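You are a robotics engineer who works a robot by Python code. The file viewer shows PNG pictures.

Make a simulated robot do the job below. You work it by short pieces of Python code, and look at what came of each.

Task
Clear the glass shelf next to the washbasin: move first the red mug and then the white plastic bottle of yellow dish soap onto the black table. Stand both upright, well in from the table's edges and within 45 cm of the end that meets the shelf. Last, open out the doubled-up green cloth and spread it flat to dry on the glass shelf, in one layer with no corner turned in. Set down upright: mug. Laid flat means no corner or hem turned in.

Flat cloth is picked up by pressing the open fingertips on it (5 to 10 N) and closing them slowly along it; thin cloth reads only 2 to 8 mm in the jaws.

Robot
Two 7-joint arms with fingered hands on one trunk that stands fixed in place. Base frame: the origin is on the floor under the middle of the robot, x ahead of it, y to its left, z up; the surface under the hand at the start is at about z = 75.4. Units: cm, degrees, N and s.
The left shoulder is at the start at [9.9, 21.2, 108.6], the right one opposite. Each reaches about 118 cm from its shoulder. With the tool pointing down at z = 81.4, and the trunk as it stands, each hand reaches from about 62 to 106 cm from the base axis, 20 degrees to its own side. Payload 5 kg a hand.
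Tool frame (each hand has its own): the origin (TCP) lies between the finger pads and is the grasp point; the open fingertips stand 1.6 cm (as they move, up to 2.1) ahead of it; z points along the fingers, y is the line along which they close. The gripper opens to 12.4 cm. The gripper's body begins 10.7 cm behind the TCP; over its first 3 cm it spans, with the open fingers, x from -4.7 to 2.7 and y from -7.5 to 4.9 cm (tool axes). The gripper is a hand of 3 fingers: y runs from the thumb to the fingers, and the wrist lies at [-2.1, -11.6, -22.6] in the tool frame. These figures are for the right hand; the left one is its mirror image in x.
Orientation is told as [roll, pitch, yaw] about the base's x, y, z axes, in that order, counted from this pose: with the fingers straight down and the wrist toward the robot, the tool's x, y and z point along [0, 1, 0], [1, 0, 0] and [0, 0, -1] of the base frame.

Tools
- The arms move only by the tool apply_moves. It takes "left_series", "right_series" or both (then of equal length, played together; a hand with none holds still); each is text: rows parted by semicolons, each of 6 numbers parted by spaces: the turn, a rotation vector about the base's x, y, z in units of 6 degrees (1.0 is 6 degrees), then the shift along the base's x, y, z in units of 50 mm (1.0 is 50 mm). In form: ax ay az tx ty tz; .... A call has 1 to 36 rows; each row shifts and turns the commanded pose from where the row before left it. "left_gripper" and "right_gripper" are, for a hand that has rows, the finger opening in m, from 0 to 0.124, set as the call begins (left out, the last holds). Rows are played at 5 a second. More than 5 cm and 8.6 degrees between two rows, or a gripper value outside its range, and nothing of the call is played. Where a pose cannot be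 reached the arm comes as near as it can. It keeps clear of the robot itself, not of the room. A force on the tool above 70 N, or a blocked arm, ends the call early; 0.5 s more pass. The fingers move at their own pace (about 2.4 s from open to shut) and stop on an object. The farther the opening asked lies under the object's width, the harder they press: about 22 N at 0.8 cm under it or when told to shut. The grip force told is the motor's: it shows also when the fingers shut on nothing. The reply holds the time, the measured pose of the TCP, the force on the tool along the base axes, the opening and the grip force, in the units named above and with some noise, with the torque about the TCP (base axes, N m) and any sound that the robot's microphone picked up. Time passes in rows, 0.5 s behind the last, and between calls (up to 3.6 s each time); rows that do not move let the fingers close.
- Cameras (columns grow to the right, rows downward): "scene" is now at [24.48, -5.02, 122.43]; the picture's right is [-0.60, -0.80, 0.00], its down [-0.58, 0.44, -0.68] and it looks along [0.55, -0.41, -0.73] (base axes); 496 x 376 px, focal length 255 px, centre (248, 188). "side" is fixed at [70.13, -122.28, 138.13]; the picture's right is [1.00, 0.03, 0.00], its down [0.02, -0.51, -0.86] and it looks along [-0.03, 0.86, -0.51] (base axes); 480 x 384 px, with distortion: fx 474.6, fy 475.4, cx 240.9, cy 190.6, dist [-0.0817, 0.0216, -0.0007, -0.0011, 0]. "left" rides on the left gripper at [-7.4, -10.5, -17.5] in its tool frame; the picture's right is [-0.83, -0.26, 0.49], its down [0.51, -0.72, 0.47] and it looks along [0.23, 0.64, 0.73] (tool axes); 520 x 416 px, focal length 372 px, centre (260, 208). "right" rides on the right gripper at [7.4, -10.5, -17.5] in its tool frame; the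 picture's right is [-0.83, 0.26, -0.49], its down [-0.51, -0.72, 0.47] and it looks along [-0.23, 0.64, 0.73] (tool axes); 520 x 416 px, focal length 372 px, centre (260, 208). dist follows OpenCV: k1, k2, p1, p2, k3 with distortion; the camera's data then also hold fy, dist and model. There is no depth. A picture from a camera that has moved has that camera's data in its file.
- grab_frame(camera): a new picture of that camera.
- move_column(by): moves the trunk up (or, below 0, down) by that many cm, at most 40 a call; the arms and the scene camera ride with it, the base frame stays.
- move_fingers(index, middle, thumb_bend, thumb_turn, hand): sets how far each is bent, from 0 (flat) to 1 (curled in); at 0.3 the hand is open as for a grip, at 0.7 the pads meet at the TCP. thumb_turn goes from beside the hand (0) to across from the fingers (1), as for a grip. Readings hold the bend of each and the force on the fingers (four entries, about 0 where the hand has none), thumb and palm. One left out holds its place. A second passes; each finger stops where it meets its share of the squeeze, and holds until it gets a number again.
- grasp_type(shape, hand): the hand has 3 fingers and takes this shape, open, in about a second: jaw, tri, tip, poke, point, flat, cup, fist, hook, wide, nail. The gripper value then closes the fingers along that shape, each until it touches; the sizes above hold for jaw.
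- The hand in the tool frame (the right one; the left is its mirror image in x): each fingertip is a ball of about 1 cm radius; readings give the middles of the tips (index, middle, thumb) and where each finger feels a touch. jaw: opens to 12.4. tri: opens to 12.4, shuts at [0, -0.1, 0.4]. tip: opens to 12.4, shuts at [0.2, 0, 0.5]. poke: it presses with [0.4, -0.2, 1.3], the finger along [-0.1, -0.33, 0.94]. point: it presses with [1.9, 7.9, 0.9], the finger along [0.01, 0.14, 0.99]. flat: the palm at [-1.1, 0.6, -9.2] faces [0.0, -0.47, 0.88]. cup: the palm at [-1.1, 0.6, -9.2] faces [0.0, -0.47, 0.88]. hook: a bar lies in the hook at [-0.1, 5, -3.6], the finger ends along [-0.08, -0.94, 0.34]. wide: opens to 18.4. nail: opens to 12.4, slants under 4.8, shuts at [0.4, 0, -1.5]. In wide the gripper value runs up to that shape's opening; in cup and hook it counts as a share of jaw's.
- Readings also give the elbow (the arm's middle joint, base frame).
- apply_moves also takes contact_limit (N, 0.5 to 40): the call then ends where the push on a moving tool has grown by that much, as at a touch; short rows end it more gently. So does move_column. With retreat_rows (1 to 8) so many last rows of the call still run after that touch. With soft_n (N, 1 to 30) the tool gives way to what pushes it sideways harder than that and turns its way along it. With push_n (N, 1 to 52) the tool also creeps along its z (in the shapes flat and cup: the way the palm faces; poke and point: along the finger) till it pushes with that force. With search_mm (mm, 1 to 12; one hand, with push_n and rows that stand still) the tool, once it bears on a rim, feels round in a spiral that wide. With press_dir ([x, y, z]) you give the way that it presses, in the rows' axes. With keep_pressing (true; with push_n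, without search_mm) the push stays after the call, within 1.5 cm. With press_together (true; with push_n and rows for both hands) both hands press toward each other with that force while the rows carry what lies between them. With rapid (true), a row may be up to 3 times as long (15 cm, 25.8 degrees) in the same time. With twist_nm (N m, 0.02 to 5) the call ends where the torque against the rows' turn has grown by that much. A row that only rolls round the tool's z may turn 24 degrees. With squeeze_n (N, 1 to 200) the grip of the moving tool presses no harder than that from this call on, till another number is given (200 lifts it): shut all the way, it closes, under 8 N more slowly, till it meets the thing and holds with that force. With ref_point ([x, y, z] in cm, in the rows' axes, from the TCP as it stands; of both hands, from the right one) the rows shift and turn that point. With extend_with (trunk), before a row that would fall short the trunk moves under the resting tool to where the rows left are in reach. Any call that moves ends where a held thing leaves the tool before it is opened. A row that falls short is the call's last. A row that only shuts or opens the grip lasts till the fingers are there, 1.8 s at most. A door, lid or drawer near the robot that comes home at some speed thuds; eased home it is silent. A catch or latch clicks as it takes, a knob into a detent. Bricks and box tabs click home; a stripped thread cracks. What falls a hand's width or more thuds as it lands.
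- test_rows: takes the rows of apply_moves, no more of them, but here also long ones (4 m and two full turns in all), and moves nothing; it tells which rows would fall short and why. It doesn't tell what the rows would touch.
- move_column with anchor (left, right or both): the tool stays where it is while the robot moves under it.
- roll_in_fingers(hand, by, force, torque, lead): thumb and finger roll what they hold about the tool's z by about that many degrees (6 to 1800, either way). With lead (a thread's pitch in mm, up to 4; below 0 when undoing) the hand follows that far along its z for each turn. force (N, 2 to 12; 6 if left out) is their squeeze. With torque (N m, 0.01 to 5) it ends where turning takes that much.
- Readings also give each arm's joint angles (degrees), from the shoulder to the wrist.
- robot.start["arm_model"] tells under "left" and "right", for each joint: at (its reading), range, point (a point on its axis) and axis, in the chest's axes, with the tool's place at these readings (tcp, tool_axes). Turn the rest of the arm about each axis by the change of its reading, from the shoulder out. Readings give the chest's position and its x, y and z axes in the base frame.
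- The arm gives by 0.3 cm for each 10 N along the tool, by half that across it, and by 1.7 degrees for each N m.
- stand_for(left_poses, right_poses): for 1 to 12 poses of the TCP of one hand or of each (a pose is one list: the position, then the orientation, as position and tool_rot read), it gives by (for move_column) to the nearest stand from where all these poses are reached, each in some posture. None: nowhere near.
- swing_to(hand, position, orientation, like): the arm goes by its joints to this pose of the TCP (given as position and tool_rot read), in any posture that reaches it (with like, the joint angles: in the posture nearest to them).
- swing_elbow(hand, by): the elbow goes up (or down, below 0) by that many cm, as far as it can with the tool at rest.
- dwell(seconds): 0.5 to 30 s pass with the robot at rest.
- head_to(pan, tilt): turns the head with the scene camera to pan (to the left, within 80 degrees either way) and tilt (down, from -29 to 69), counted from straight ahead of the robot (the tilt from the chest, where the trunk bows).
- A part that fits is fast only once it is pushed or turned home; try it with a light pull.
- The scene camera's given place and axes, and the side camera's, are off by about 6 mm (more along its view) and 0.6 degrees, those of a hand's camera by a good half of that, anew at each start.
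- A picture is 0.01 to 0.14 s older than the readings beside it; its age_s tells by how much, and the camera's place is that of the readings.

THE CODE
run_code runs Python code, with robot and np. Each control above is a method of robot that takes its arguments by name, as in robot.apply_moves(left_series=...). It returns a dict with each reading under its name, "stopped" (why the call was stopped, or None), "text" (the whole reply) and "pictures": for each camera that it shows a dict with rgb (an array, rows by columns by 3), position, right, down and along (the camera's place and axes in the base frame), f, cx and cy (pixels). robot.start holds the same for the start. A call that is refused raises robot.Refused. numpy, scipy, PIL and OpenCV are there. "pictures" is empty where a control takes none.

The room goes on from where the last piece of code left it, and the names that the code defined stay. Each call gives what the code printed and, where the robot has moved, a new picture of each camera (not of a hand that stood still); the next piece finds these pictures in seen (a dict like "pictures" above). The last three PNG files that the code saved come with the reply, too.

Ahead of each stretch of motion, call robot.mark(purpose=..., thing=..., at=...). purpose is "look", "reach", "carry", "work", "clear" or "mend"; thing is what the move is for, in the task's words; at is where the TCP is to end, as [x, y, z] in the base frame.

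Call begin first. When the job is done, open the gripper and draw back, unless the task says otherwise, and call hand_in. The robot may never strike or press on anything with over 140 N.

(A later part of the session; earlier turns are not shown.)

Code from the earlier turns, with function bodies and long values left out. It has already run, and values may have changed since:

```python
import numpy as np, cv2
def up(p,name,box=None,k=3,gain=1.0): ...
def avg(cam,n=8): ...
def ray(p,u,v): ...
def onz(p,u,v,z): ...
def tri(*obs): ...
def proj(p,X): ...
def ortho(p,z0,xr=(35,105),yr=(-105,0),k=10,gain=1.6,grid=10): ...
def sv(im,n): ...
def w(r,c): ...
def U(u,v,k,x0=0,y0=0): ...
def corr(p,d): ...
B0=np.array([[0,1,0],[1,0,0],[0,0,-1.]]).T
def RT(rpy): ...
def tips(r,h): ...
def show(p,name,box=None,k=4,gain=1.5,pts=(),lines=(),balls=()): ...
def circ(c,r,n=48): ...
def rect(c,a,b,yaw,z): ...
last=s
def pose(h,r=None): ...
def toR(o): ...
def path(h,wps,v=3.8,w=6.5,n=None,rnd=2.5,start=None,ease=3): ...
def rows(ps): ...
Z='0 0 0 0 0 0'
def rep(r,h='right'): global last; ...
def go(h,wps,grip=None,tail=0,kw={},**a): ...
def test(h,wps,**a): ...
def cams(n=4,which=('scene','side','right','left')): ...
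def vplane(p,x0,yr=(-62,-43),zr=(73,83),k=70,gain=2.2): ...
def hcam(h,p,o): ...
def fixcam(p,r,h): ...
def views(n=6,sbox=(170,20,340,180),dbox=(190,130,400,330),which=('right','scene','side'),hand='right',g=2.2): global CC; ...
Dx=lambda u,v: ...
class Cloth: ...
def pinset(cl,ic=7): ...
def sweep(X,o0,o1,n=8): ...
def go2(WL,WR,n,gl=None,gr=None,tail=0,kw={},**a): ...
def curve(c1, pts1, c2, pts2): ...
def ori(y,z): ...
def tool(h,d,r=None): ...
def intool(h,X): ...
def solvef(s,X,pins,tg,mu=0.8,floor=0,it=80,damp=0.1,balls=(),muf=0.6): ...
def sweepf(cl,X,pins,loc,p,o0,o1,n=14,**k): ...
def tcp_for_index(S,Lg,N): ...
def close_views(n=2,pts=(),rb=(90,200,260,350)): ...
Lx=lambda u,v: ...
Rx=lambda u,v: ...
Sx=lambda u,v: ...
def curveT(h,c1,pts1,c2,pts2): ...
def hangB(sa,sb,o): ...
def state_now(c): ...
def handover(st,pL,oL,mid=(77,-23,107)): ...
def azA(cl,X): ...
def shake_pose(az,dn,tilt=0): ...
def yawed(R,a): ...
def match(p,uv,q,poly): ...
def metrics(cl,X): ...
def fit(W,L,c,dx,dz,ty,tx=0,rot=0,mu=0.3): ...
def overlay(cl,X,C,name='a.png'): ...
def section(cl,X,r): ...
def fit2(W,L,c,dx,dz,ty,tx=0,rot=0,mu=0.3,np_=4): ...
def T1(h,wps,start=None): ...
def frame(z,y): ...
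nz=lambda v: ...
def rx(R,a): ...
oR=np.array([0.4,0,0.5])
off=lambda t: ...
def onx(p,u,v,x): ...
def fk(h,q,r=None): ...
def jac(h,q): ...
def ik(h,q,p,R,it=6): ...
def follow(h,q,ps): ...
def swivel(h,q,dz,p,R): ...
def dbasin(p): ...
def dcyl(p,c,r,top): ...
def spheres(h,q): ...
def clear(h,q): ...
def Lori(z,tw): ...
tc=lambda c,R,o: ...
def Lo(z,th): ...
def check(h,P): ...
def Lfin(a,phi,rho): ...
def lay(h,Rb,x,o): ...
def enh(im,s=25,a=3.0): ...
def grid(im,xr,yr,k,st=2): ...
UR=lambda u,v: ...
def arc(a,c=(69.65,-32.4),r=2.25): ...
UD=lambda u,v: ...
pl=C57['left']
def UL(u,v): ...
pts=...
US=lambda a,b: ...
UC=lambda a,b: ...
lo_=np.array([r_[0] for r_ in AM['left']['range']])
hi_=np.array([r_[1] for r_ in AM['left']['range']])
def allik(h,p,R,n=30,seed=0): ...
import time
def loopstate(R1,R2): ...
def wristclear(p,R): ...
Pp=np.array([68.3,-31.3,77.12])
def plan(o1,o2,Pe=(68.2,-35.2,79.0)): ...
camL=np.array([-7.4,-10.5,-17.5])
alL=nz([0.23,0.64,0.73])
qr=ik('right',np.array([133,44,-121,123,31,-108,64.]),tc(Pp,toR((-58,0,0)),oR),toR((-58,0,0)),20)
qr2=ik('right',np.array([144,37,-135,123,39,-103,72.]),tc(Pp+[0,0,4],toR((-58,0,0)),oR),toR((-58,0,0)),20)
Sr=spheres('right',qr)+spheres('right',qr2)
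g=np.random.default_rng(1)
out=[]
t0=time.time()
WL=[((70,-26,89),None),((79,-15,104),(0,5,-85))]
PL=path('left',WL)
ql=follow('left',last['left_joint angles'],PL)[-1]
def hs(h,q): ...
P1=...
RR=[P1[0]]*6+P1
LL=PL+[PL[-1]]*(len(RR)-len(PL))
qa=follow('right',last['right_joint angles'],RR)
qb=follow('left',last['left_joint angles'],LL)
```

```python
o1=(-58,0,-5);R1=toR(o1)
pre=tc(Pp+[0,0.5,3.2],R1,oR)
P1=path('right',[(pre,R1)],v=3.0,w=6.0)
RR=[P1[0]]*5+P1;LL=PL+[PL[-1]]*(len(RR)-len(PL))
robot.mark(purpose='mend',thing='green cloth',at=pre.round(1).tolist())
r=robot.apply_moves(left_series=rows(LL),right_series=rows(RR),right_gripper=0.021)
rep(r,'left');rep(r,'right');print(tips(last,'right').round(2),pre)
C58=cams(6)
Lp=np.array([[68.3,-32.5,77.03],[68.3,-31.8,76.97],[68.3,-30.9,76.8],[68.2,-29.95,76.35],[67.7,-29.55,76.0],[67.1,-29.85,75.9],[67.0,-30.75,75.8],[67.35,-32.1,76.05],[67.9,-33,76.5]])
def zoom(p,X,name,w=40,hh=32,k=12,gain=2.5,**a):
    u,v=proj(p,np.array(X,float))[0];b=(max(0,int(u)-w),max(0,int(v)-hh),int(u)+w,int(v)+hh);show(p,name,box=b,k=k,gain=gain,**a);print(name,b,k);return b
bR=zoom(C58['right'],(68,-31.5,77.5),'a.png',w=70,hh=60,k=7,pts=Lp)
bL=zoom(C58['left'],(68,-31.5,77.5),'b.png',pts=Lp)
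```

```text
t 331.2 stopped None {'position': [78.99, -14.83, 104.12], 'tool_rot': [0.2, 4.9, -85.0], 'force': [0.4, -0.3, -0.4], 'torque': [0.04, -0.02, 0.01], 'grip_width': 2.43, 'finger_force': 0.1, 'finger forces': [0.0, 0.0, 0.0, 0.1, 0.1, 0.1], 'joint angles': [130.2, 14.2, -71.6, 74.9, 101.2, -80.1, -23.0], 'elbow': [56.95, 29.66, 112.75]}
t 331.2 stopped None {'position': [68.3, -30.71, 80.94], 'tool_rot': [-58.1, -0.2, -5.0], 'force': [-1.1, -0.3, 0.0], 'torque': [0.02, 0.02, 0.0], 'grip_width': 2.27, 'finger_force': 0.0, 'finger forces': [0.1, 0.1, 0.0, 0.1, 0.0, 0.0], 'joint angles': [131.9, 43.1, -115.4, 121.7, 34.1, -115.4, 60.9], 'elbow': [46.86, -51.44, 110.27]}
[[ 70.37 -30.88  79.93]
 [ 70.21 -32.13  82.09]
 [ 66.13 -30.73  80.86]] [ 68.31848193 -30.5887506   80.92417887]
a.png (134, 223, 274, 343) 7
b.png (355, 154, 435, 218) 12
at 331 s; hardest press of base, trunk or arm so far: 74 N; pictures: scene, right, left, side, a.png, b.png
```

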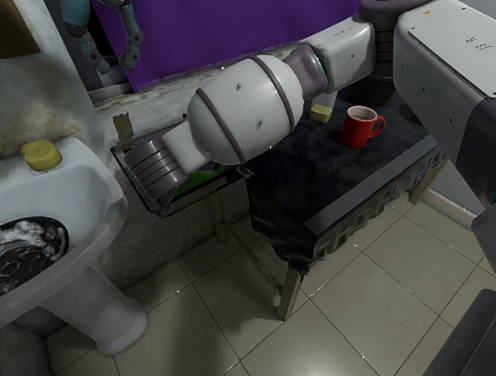

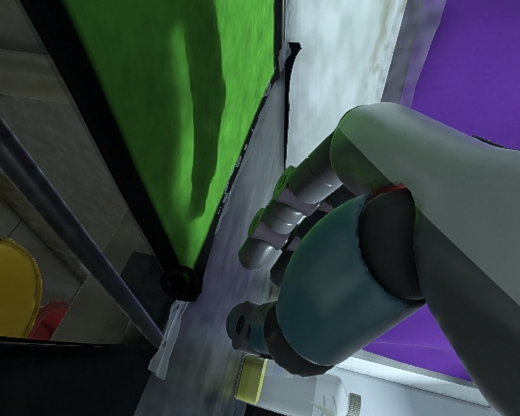

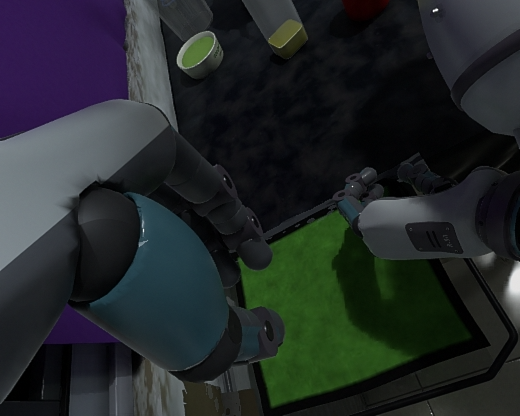

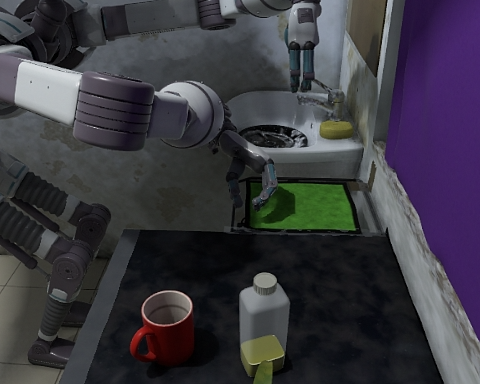

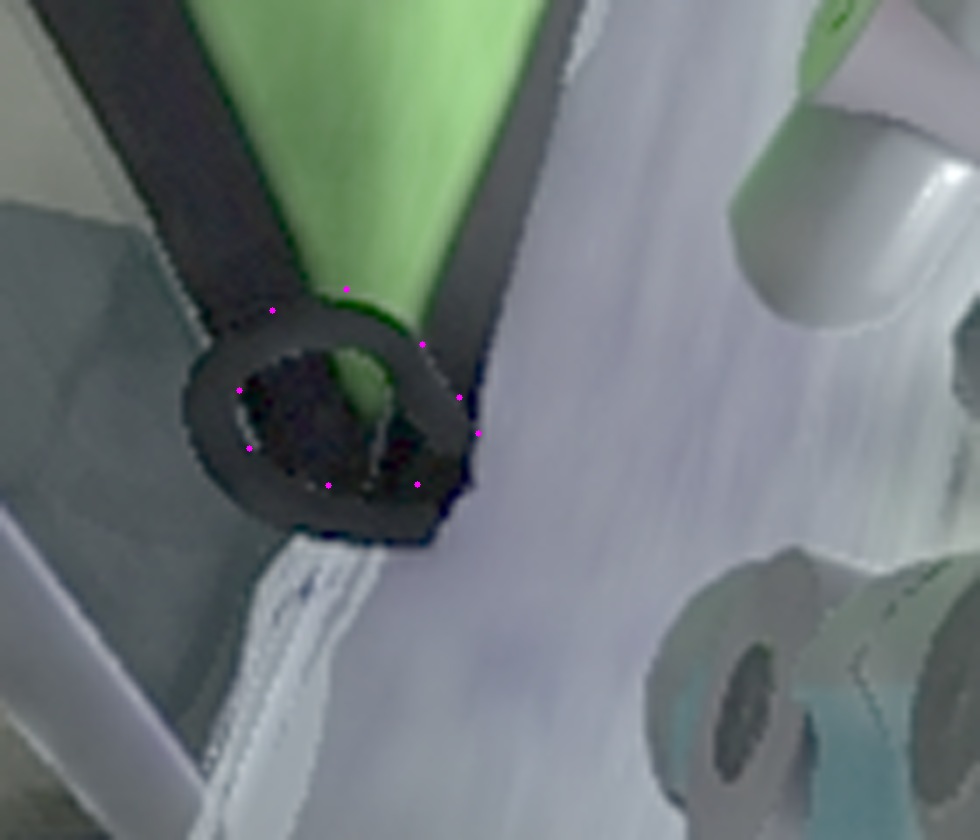

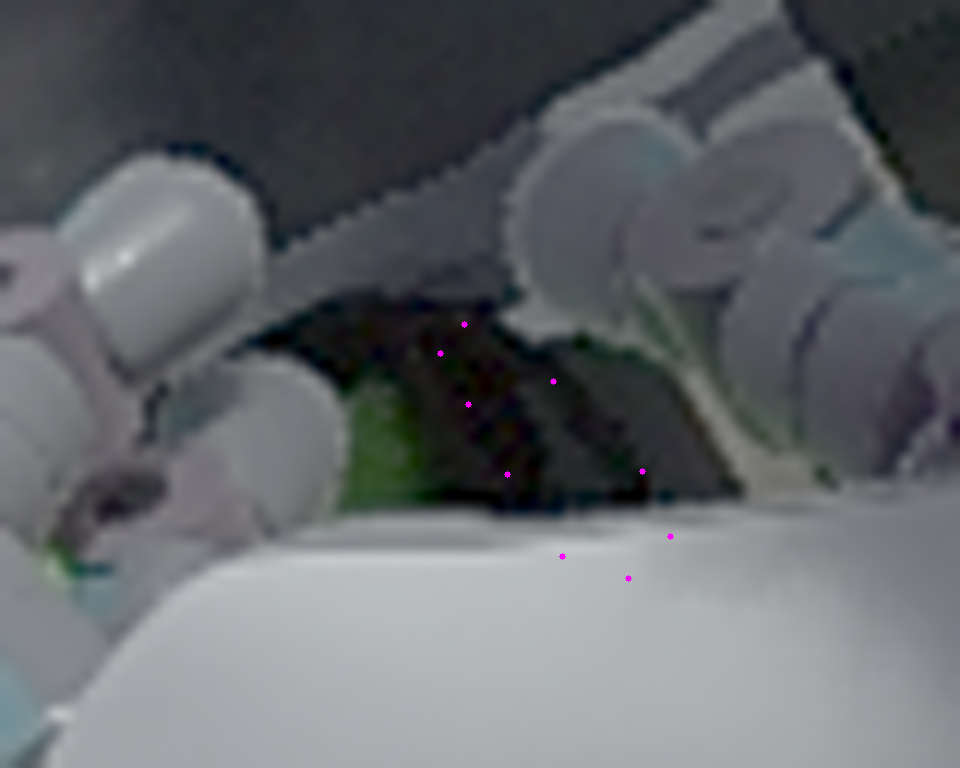

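```python
pr=C58['right'];UR=lambda a,b:U(a,b,7,134,223)
polyR=[UR(*p) for p in [(458,450),(425,390),(390,345),(340,325),(280,340),(225,370),(210,420),(235,480),(290,515),(360,522),(420,515)]]
for k in ('root_i','i1','i2','i3','end'):
    print(k,match(pl,UL(*pts[k]),pr,polyR[:7]))
for k in ('o3','o2','o1','root_o'):
    print(k,match(pl,UL(*pts[k]),pr,polyR[5:]))
print(pr['position'])
# near hem edge and inner green edge in this picture, for calibration
for p in((100,135),(190,310),(240,130),(300,270)): print(onz(pr,*UR(*p),75.8).round(2))
for p in((500,950),(375,950)): print(onz(pl,*UL(*p),75.8).round(2))
show(pr,'a.png',box=(134,223,274,343),k=7,gain=3,balls=tips(last,'right'))
```

```text
root_i (array([ 68.2 , -32.53,  76.98]), 0.12, 0.0)
i1 (array([ 67.86, -31.73,  77.24]), 0.1, 0.0)
i2 (array([ 67.44, -30.75,  77.54]), 0.06, 0.0)
i3 (array([ 67.8 , -29.89,  76.77]), 0.0, 2.32)
end (array([ 67.49, -29.52,  76.25]), 0.01, 3.83)
o3 (array([ 66.18, -29.71,  76.9 ]), 0.0, 3.24)
o2 (array([ 67.42, -30.85,  75.3 ]), 0.0, 0.5)
o1 (array([ 67.06, -32.02,  76.37]), 0.0, 3.82)
root_o (array([ 67.63, -32.94,  76.69]), 0.05, 5.0)
[ 59.47210034 -11.08728997  84.09268871]
[ 67.15 -26.12  75.8 ]
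[ 67.13 -28.61  75.8 ]
[ 68.42 -28.03  75.8 ]
[ 68.4 -30.2  75.8]
[ 67.59 -28.64  75.8 ]
[ 68.69 -28.71  75.8 ]
at 331 s; hardest press of base, trunk or arm so far: 74 N; pictures: a.png
```

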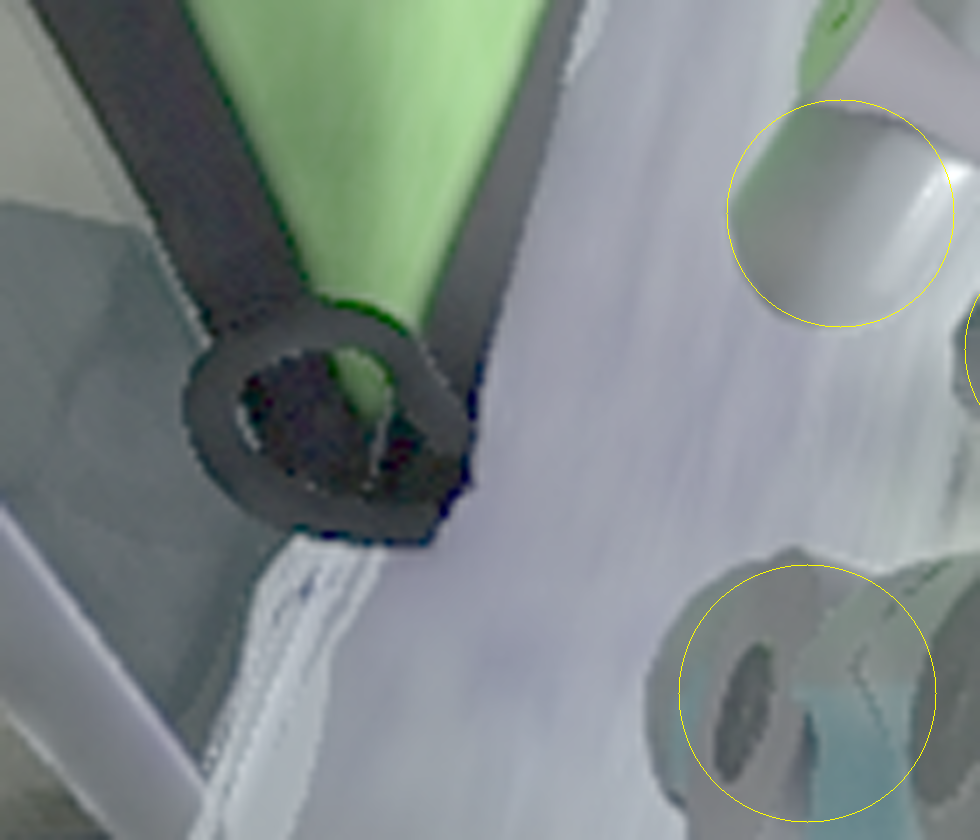

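```python
Lp2=Lp+[-0.3,0,-0.08]
R1=toR((-58,-6,-5));Rt=R1.as_matrix()@B0
Pp=np.array([68.0,-31.5,77.13]);pin=tc(Pp,R1,oR)
ft=np.array(last['right_fingertips']);print((pin+ft@Rt.T).round(2),(pin+np.array([[0.8,1.2,0.5],[0,-1.3,0.4]])@Rt.T).round(2))
print(T1('right',[(pin,R1)]))
robot.mark(purpose='mend',thing='green cloth',at=pin.round(1).tolist())
r=go('right',[(pin,R1)],n=8,ease=2,kw=dict(contact_limit=2.5))
print(tips(last,'right').round(2),pin)
C59=cams(6)
bR=zoom(C59['right'],(68,-31.5,77.3),'a.png',w=70,hh=60,k=7,gain=3,pts=Lp2,balls=tips(last,'right'))
```

```text
[[ 70.11 -31.46  76.93]
 [ 69.74 -32.7   79.08]
 [ 65.8  -31.31  77.43]] [[ 69.24 -31.4   76.92]
 [ 66.66 -31.51  77.38]]
ok
t 333.3 stopped None {'position': [68.09, -31.28, 77.73], 'tool_rot': [-58.0, -5.6, -4.8], 'force': [-0.1, 0.3, 1.2], 'torque': [-0.01, 0.01, 0.01], 'grip_width': 2.27, 'finger_force': 0.0, 'finger forces': [0.0, 0.1, 0.0, 0.0, 0.0, 0.0], 'joint angles': [130.1, 42.3, -120.1, 121.7, 28.4, -115.2, 67.9], 'elbow': [47.43, -51.29, 109.39]}
[[ 70.24 -31.45  76.92]
 [ 69.89 -32.69  79.06]
 [ 65.94 -31.31  77.45]] [ 67.95556836 -31.28324637  77.73086912]
a.png (182, 227, 322, 347) 7
at 334 s; hardest press of base, trunk or arm so far: 74 N; pictures: scene, right, side, a.png
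```

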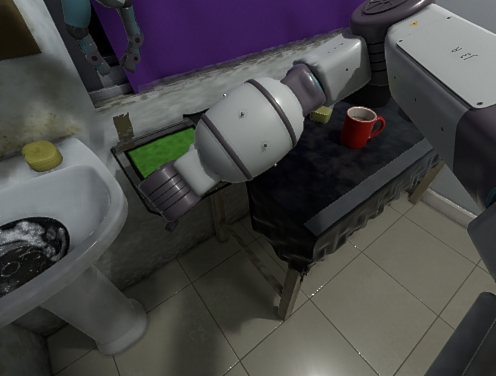

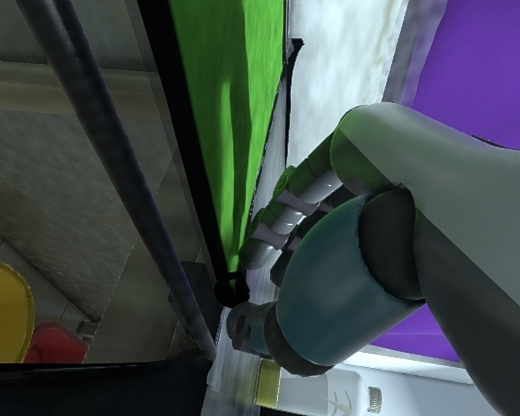

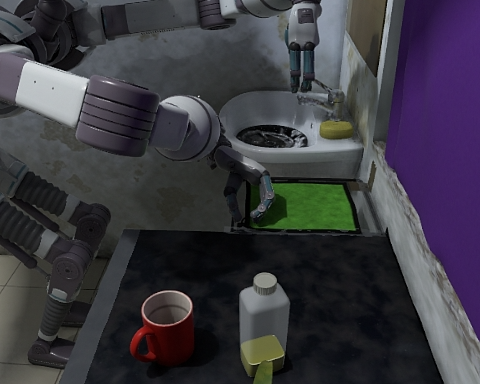

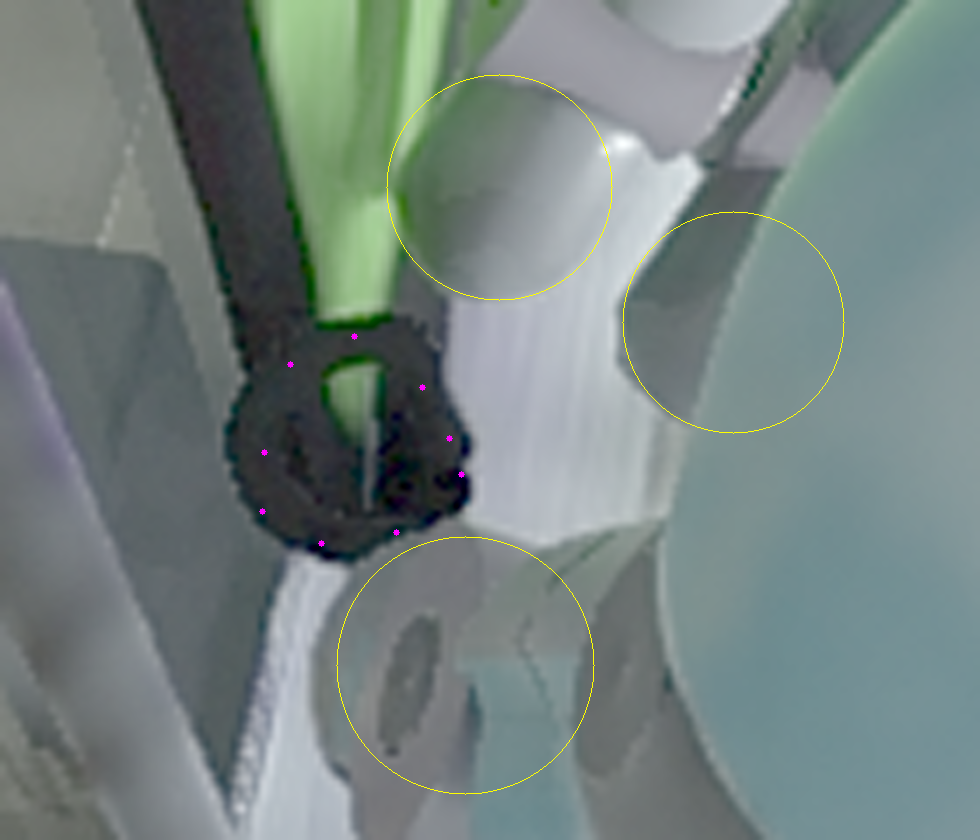

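```python
robot.mark(purpose='mend',thing='green cloth',at=[68.1,-31.3,77.6])
r=robot.apply_moves(right_series='0 0 0 0 0 -0.02; '+'; '.join([Z]*6),right_gripper=0.0,squeeze_n=6)
rep(r,'right');print(tips(last,'right').round(2),last['right_fingertips'])
C60=cams(6)
show(C60['right'],'a.png',box=bR,k=7,gain=3,pts=Lp2,balls=tips(last,'right'))
```

```text
t 335.9 stopped None {'position': [68.08, -31.16, 77.5], 'tool_rot': [-57.9, -5.6, -5.0], 'force': [-0.5, 0.5, -0.6], 'torque': [-0.01, 0.0, -0.02], 'grip_width': 0.0, 'finger_force': 6.0, 'finger forces': [0.1, 0.0, 0.0, 0.0, 0.0, 0.0], 'joint angles': [130.0, 42.3, -120.1, 121.7, 28.4, -115.1, 67.9], 'elbow': [47.3, -51.2, 109.54]}
[[ 68.61 -31.12  76.58]
 [ 68.09 -32.47  78.6 ]
 [ 67.23 -31.46  77.24]] [[0.86, 0.43, 0.44], [-1.61, 0.23, 0.53], [-0.05, -0.84, 0.41]]
at 347 s; hardest press of base, trunk or arm so far: 74 N; pictures: scene, right, side, a.png
```

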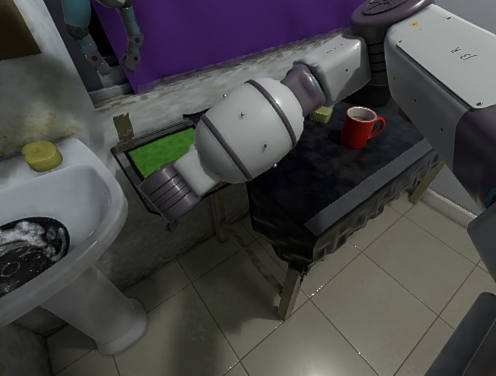

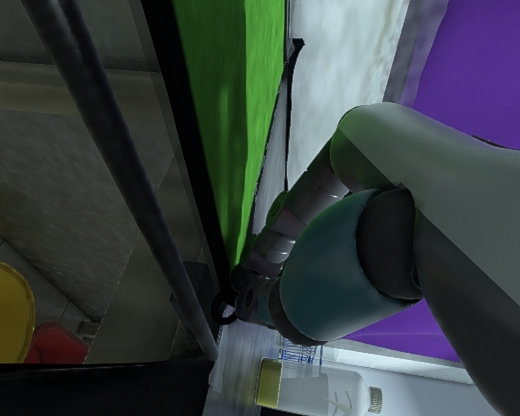

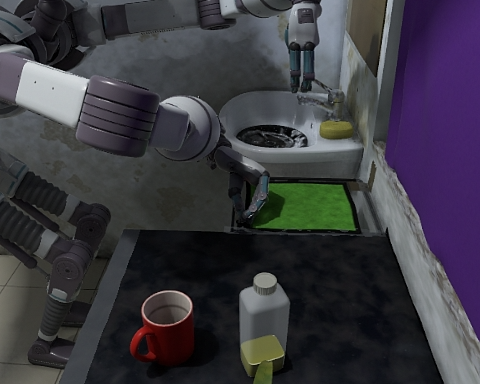

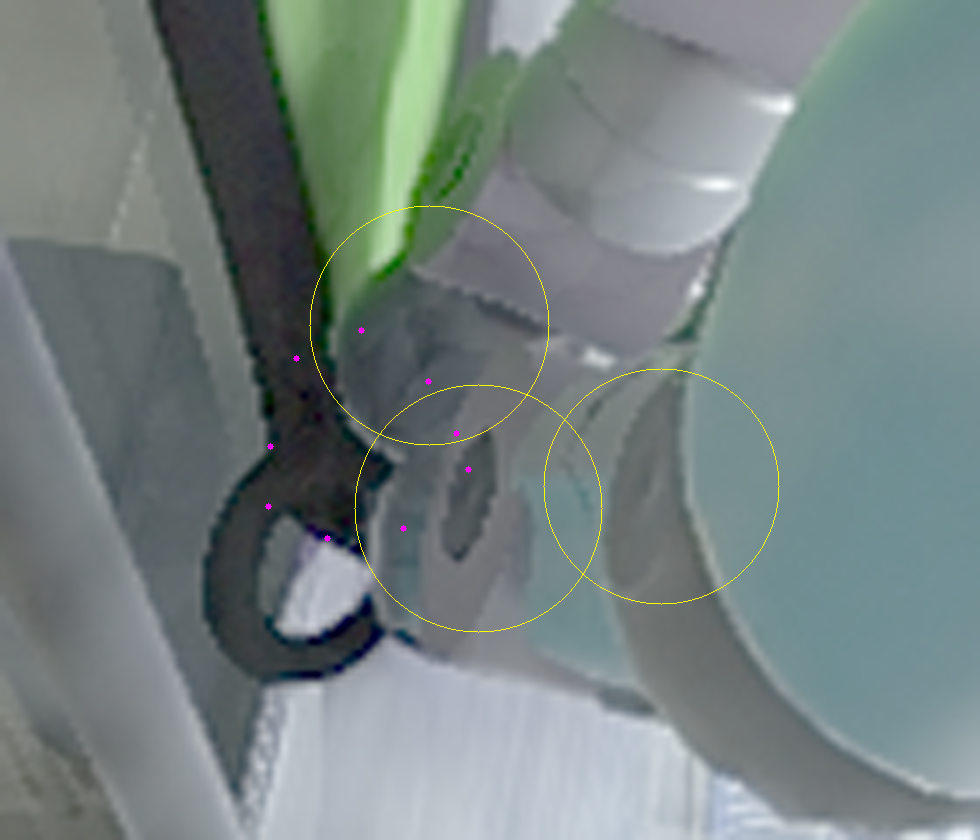

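```python
r=robot.dwell(seconds=0.5);rep(r,'right');print(tips(last,'right').round(2),last['right_fingertips'],last['right_bend'])
C61=cams(4,('side','right','left'))
show(C61['right'],'a.png',box=(192,257,292,337),k=10,gain=3.5)
zoom(C61['left'],(67.5,-32,76.5),'b.png',gain=3.5)
zoom(C61['side'],(67.5,-32,76.5),'c.png',w=30,hh=22,k=16,gain=3)
```

```text
t 349.8 stopped None {'position': [68.08, -31.16, 77.5], 'tool_rot': [-57.9, -5.6, -5.0], 'force': [-0.5, 0.2, -0.3], 'torque': [-0.02, 0.03, -0.01], 'grip_width': 0.0, 'finger_force': 6.4, 'finger forces': [0.0, 0.1, 0.0, 0.0, 0.1, 0.0], 'joint angles': [130.0, 42.3, -120.1, 121.7, 28.4, -115.1, 67.9], 'elbow': [47.3, -51.2, 109.54]}
[[ 68.6  -31.24  76.64]
 [ 67.92 -32.42  78.58]
 [ 67.23 -31.46  77.24]] [[0.75, 0.44, 0.51], [-1.59, 0.06, 0.5], [-0.05, -0.84, 0.41]] [0.7, 0.71, 0.7, 1.0]
b.png (358, 152, 438, 216) 12
c.png (213, 199, 273, 243) 16
at 356 s; hardest press of base, trunk or arm so far: 74 N; pictures: scene, side, a.png, b.png, c.png
```

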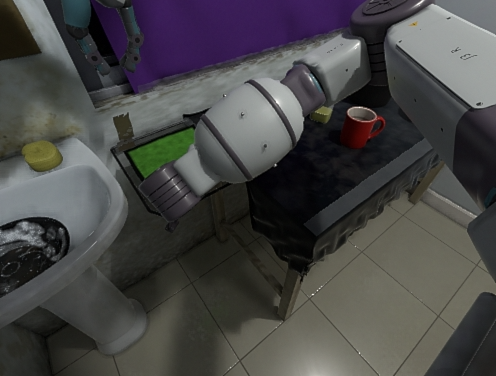

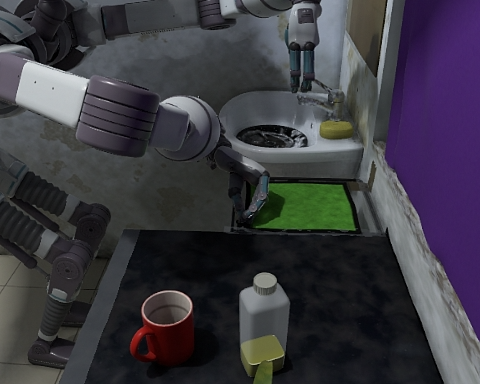

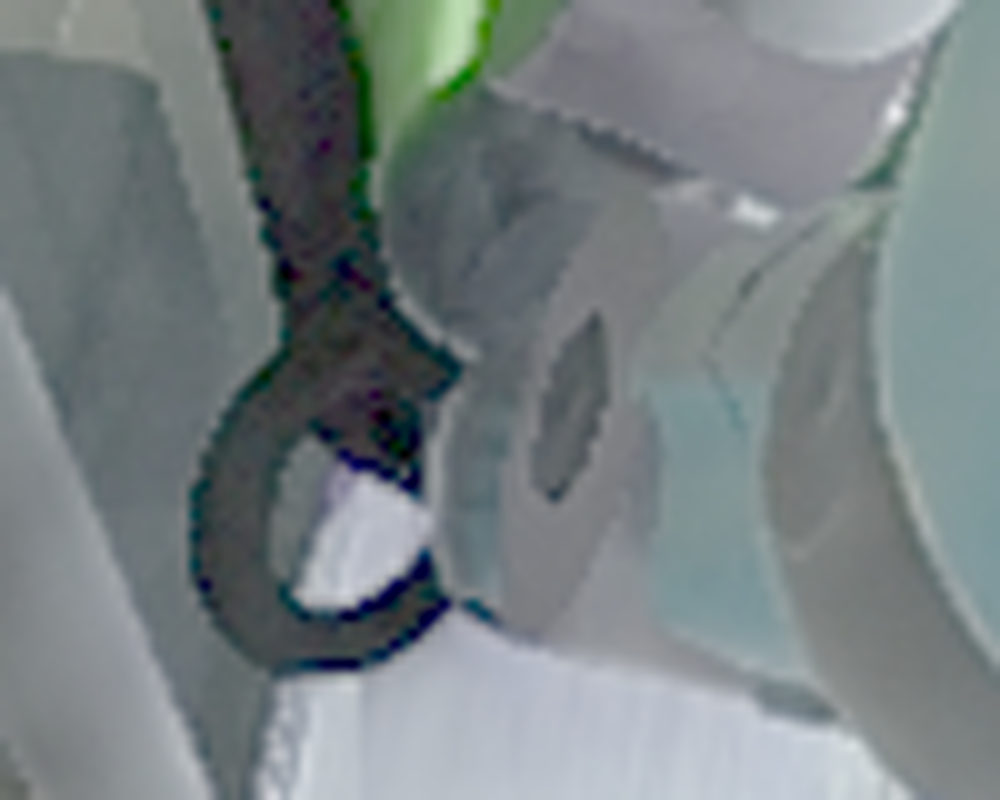

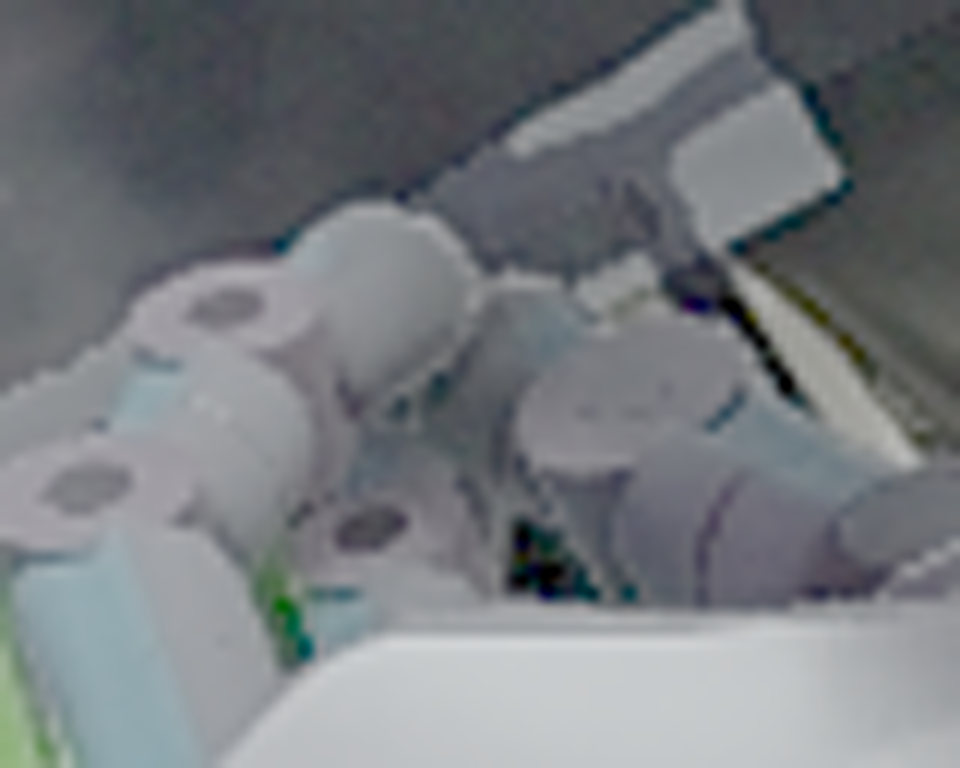

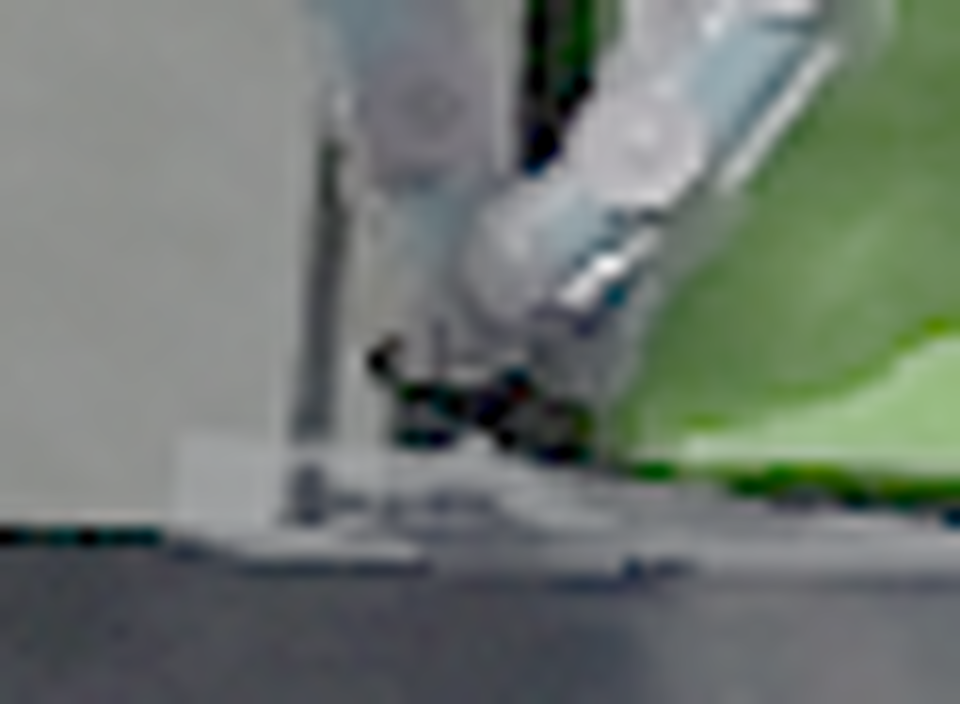

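```python
p,R=pose('right')
robot.mark(purpose='mend',thing='green cloth',at=(p+[0,0,3.2]).round(1).tolist())
r=go('right',[(p+[0,0,3.2],None)],n=3,ease=1,tail=1)
C62=cams(4,('side','right','left'))
show(C62['right'],'a.png',box=(134,233,274,353),k=7,gain=3,pts=Lp2)
zoom(C62['left'],(67.5,-32,76.5),'b.png',gain=3.5)
zoom(C62['side'],(67.5,-32,76.5),'c.png',w=30,hh=22,k=16,gain=3)
```

```text
t 357.9 stopped None {'position': [67.97, -31.24, 80.76], 'tool_rot': [-57.9, -5.6, -5.0], 'force': [-0.9, -0.1, -0.6], 'torque': [0.01, -0.02, 0.01], 'grip_width': 0.0, 'finger_force': 6.8, 'finger forces': [0.0, 0.1, 0.0, 0.0, 0.0, 0.0], 'joint angles': [134.5, 42.5, -121.0, 123.3, 31.6, -115.1, 67.5], 'elbow': [47.0, -51.5, 112.44]}
b.png (358, 152, 438, 216) 12
c.png (213, 199, 273, 243) 16
at 364 s; hardest press of base, trunk or arm so far: 74 N; pictures: scene, right, side, a.png, b.png, c.png
```

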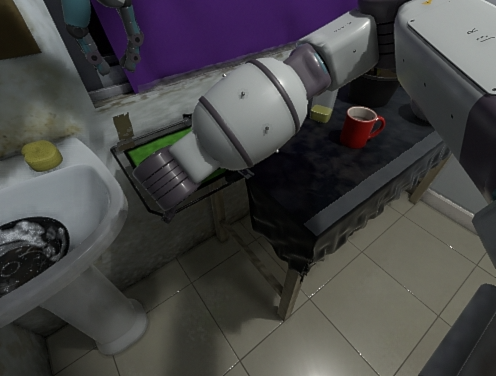

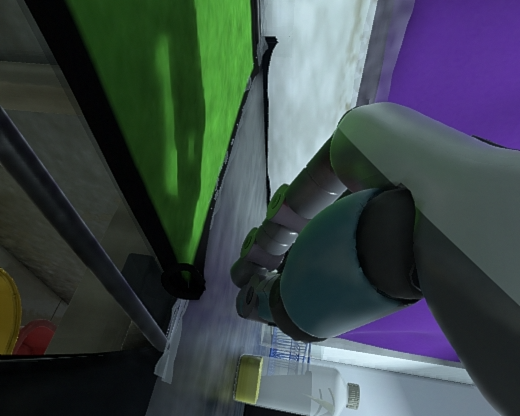

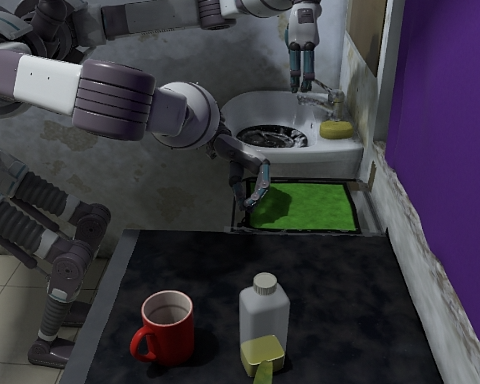

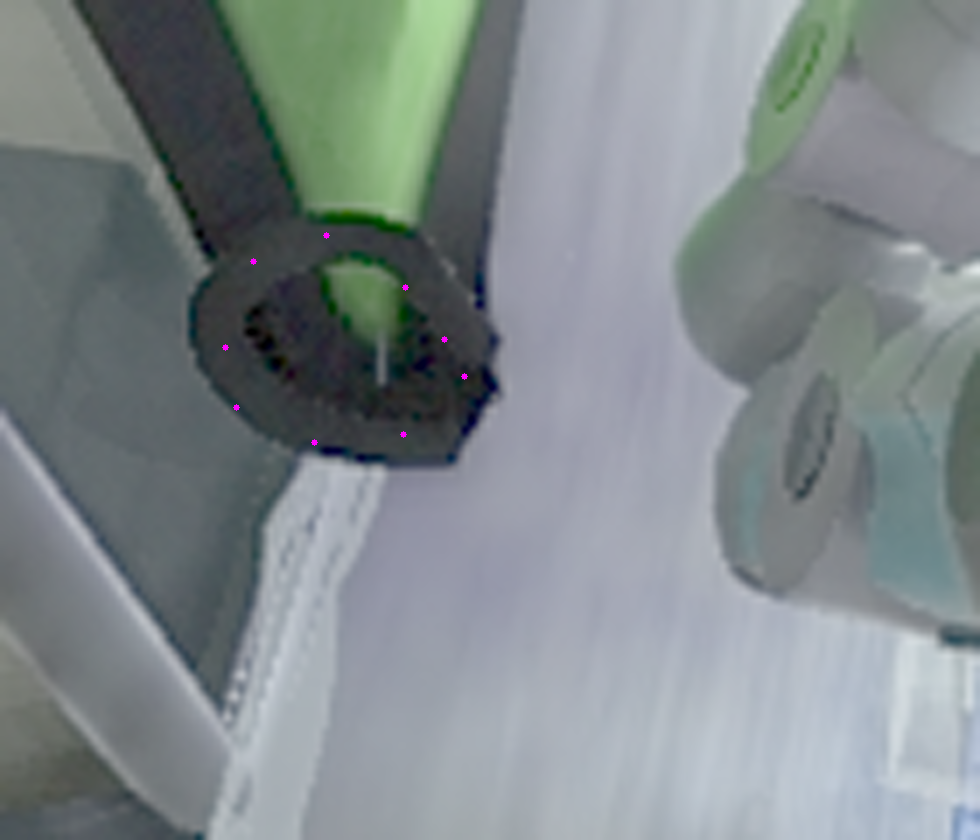

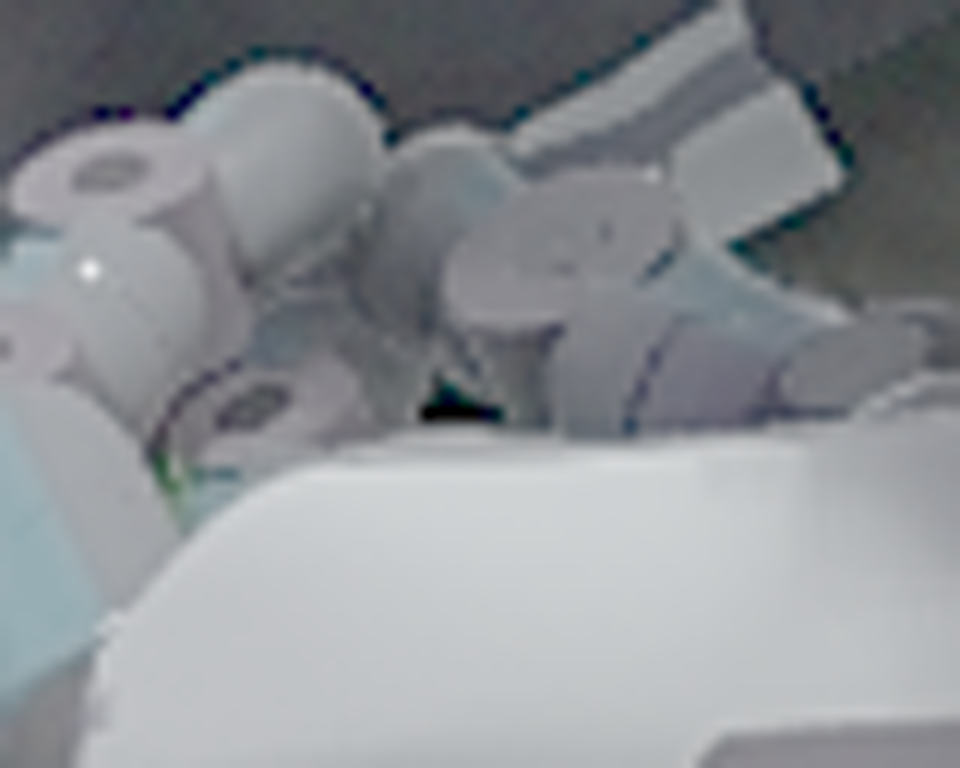

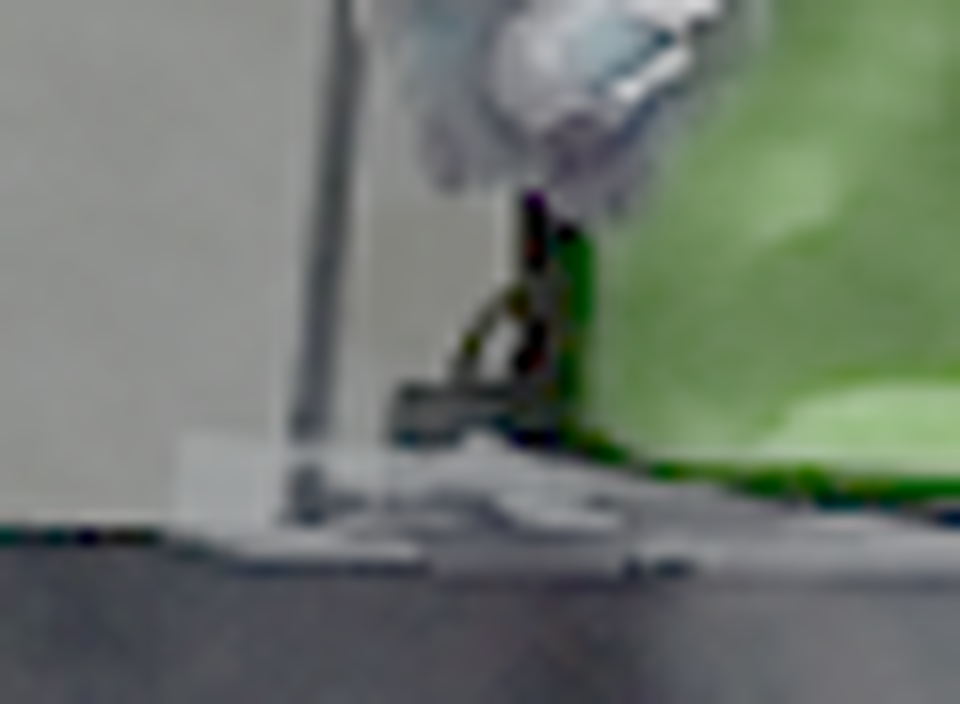

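```python
R1=toR((-56,-19,-3));Rt=R1.as_matrix()@B0
cont=np.array([[0.85,1.1,0.5],[-0.05,-1.3,0.4]]);mid=cont.mean(0)
Pp=np.array([68.15,-31.3,76.92]);pin=Pp-Rt@mid
print((pin+cont@Rt.T).round(2));print((pin+np.array([[0.9,2.2,0.5],[-1.6,2.2,.5],[-0.05,-2.2,0.32]])@Rt.T).round(2))
W=[(pin+[0,0,2.4],R1),(pin,R1)]
check('right',path('right',W));print(T1('right',W),pin)
for o2 in [(62,0,-20),(62,-10,-15),(60,-5,-10)]: print(o2,loopstate(R1,o2),wristclear((68,-35,79.5),o2))
```

```text
[[ 69.42 -31.16  76.93]
 [ 66.88 -31.44  76.91]]
[[ 70.48 -31.18  77.25]
 [ 69.73 -32.54  79.21]
 [ 66.01 -31.33  76.66]]
right [52.7  8.6 28.4 23.6 20.4 33.1  4.3] [[47.0, -51.0, 112.0], [47.0, -51.0, 112.0], [47.0, -51.0, 110.0], [48.0, -51.0, 109.0]] [ 130.   42. -126.  124.   18. -118.   68.] [ 134.   43. -121.  126.   32. -115.   79.]
ok [ 68.06261274 -31.14582547  77.50403226]
(62, 0, -20) (62, 218, 62, array([0.57, 0.68, 0.46])) (array([ 50., -51.,  88.]), np.float64(18.3), np.float64(6.9))
(62, -10, -15) (59, 210, 55, array([0.42, 0.75, 0.51])) (array([ 50., -52.,  86.]), np.float64(17.5), np.float64(5.4))
(60, -5, -10) (63, 218, 60, array([0.4 , 0.79, 0.46])) (array([ 52., -53.,  88.]), np.float64(15.0), np.float64(3.9))
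at 366 s; hardest press of base, trunk or arm so far: 74 N; pictures: scene, side
```

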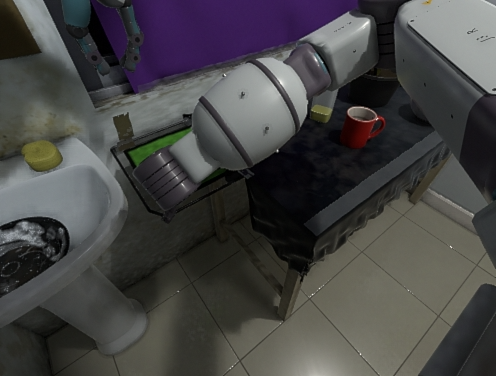

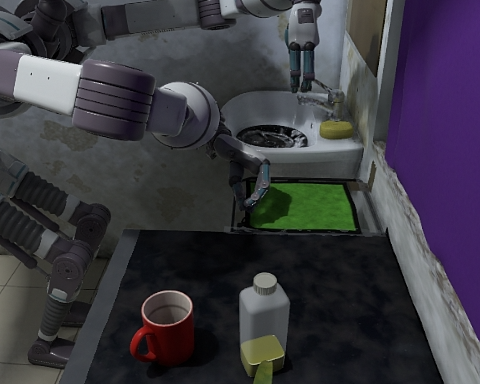

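```python
robot.mark(purpose='mend',thing='green cloth',at=pin.round(1).tolist())
r=go('right',W,grip=0.023,n=11,ease=2,rnd=0.6,kw=dict(contact_limit=3))
print(tips(last,'right').round(2),pin)
C63=cams(4,('right',))
Lp3=Lp2+[0.1,0,0.12]
show(C63['right'],'a.png',box=(182,227,322,347),k=7,gain=3,pts=Lp3,balls=tips(last,'right'))
```

```text
t 370.0 stopped None {'position': [68.04, -31.22, 77.65], 'tool_rot': [-56.1, -19.1, -2.9], 'force': [-0.3, 0.2, -0.2], 'torque': [-0.02, 0.0, 0.01], 'grip_width': 2.03, 'finger_force': 0.1, 'finger forces': [0.1, 0.0, 0.1, 0.0, 0.1, 0.1], 'joint angles': [138.0, 36.9, -135.0, 124.8, 25.1, -115.1, 87.2], 'elbow': [49.2, -47.96, 113.99]}
[[ 70.38 -31.29  77.36]
 [ 69.62 -32.53  79.39]
 [ 65.98 -31.53  76.78]] [ 68.06261274 -31.14582547  77.50403226]
at 370 s; hardest press of base, trunk or arm so far: 74 N; pictures: scene, right, side, a.png
```

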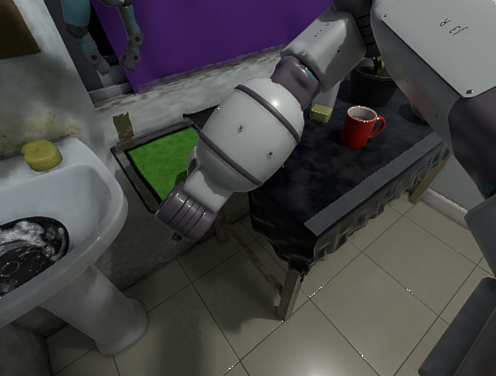

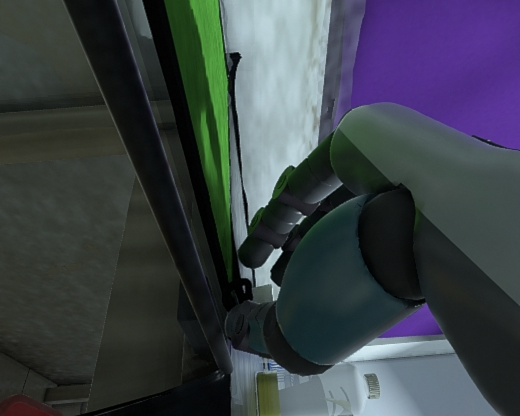

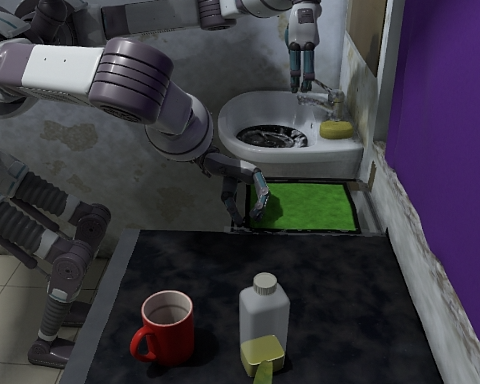

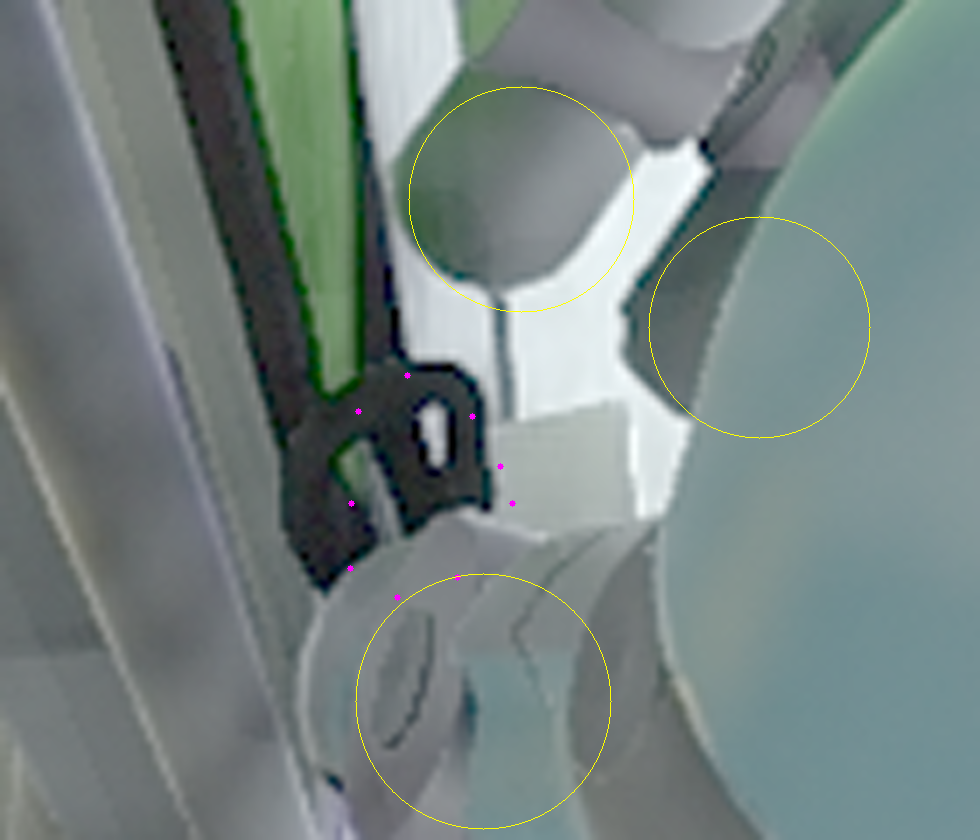

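```python
robot.mark(purpose='mend',thing='green cloth',at=[68.05,-31.2,77.5])
r=robot.apply_moves(right_series='0 0 0 0 0 -0.03; '+'; '.join([Z]*2),right_gripper=0.009,squeeze_n=4)
rep(r,'right');print(tips(last,'right').round(2),last['right_fingertips'])
C64=cams(4,('right',))
show(C64['right'],'a.png',box=(202,247,302,337),k=10,gain=3)
```

```text
t 371.1 stopped None {'position': [68.02, -31.19, 77.45], 'tool_rot': [-56.1, -19.1, -2.9], 'force': [-0.1, -0.6, -0.3], 'torque': [0.0, 0.0, 0.01], 'grip_width': 1.08, 'finger_force': 0.1, 'finger forces': [0.1, 0.0, 0.0, 0.2, 0.0, 0.0], 'joint angles': [137.8, 36.9, -135.0, 124.8, 25.0, -115.1, 87.3], 'elbow': [49.52, -48.05, 113.5]}
[[ 69.51 -31.11  76.87]
 [ 69.04 -32.56  78.88]
 [ 66.73 -31.38  76.78]] [[0.94, 1.21, 0.45], [-1.56, 1.5, 0.54], [0.04, -1.43, 0.33]]
at 371 s; hardest press of base, trunk or arm so far: 74 N; pictures: scene, right, side, a.png
```

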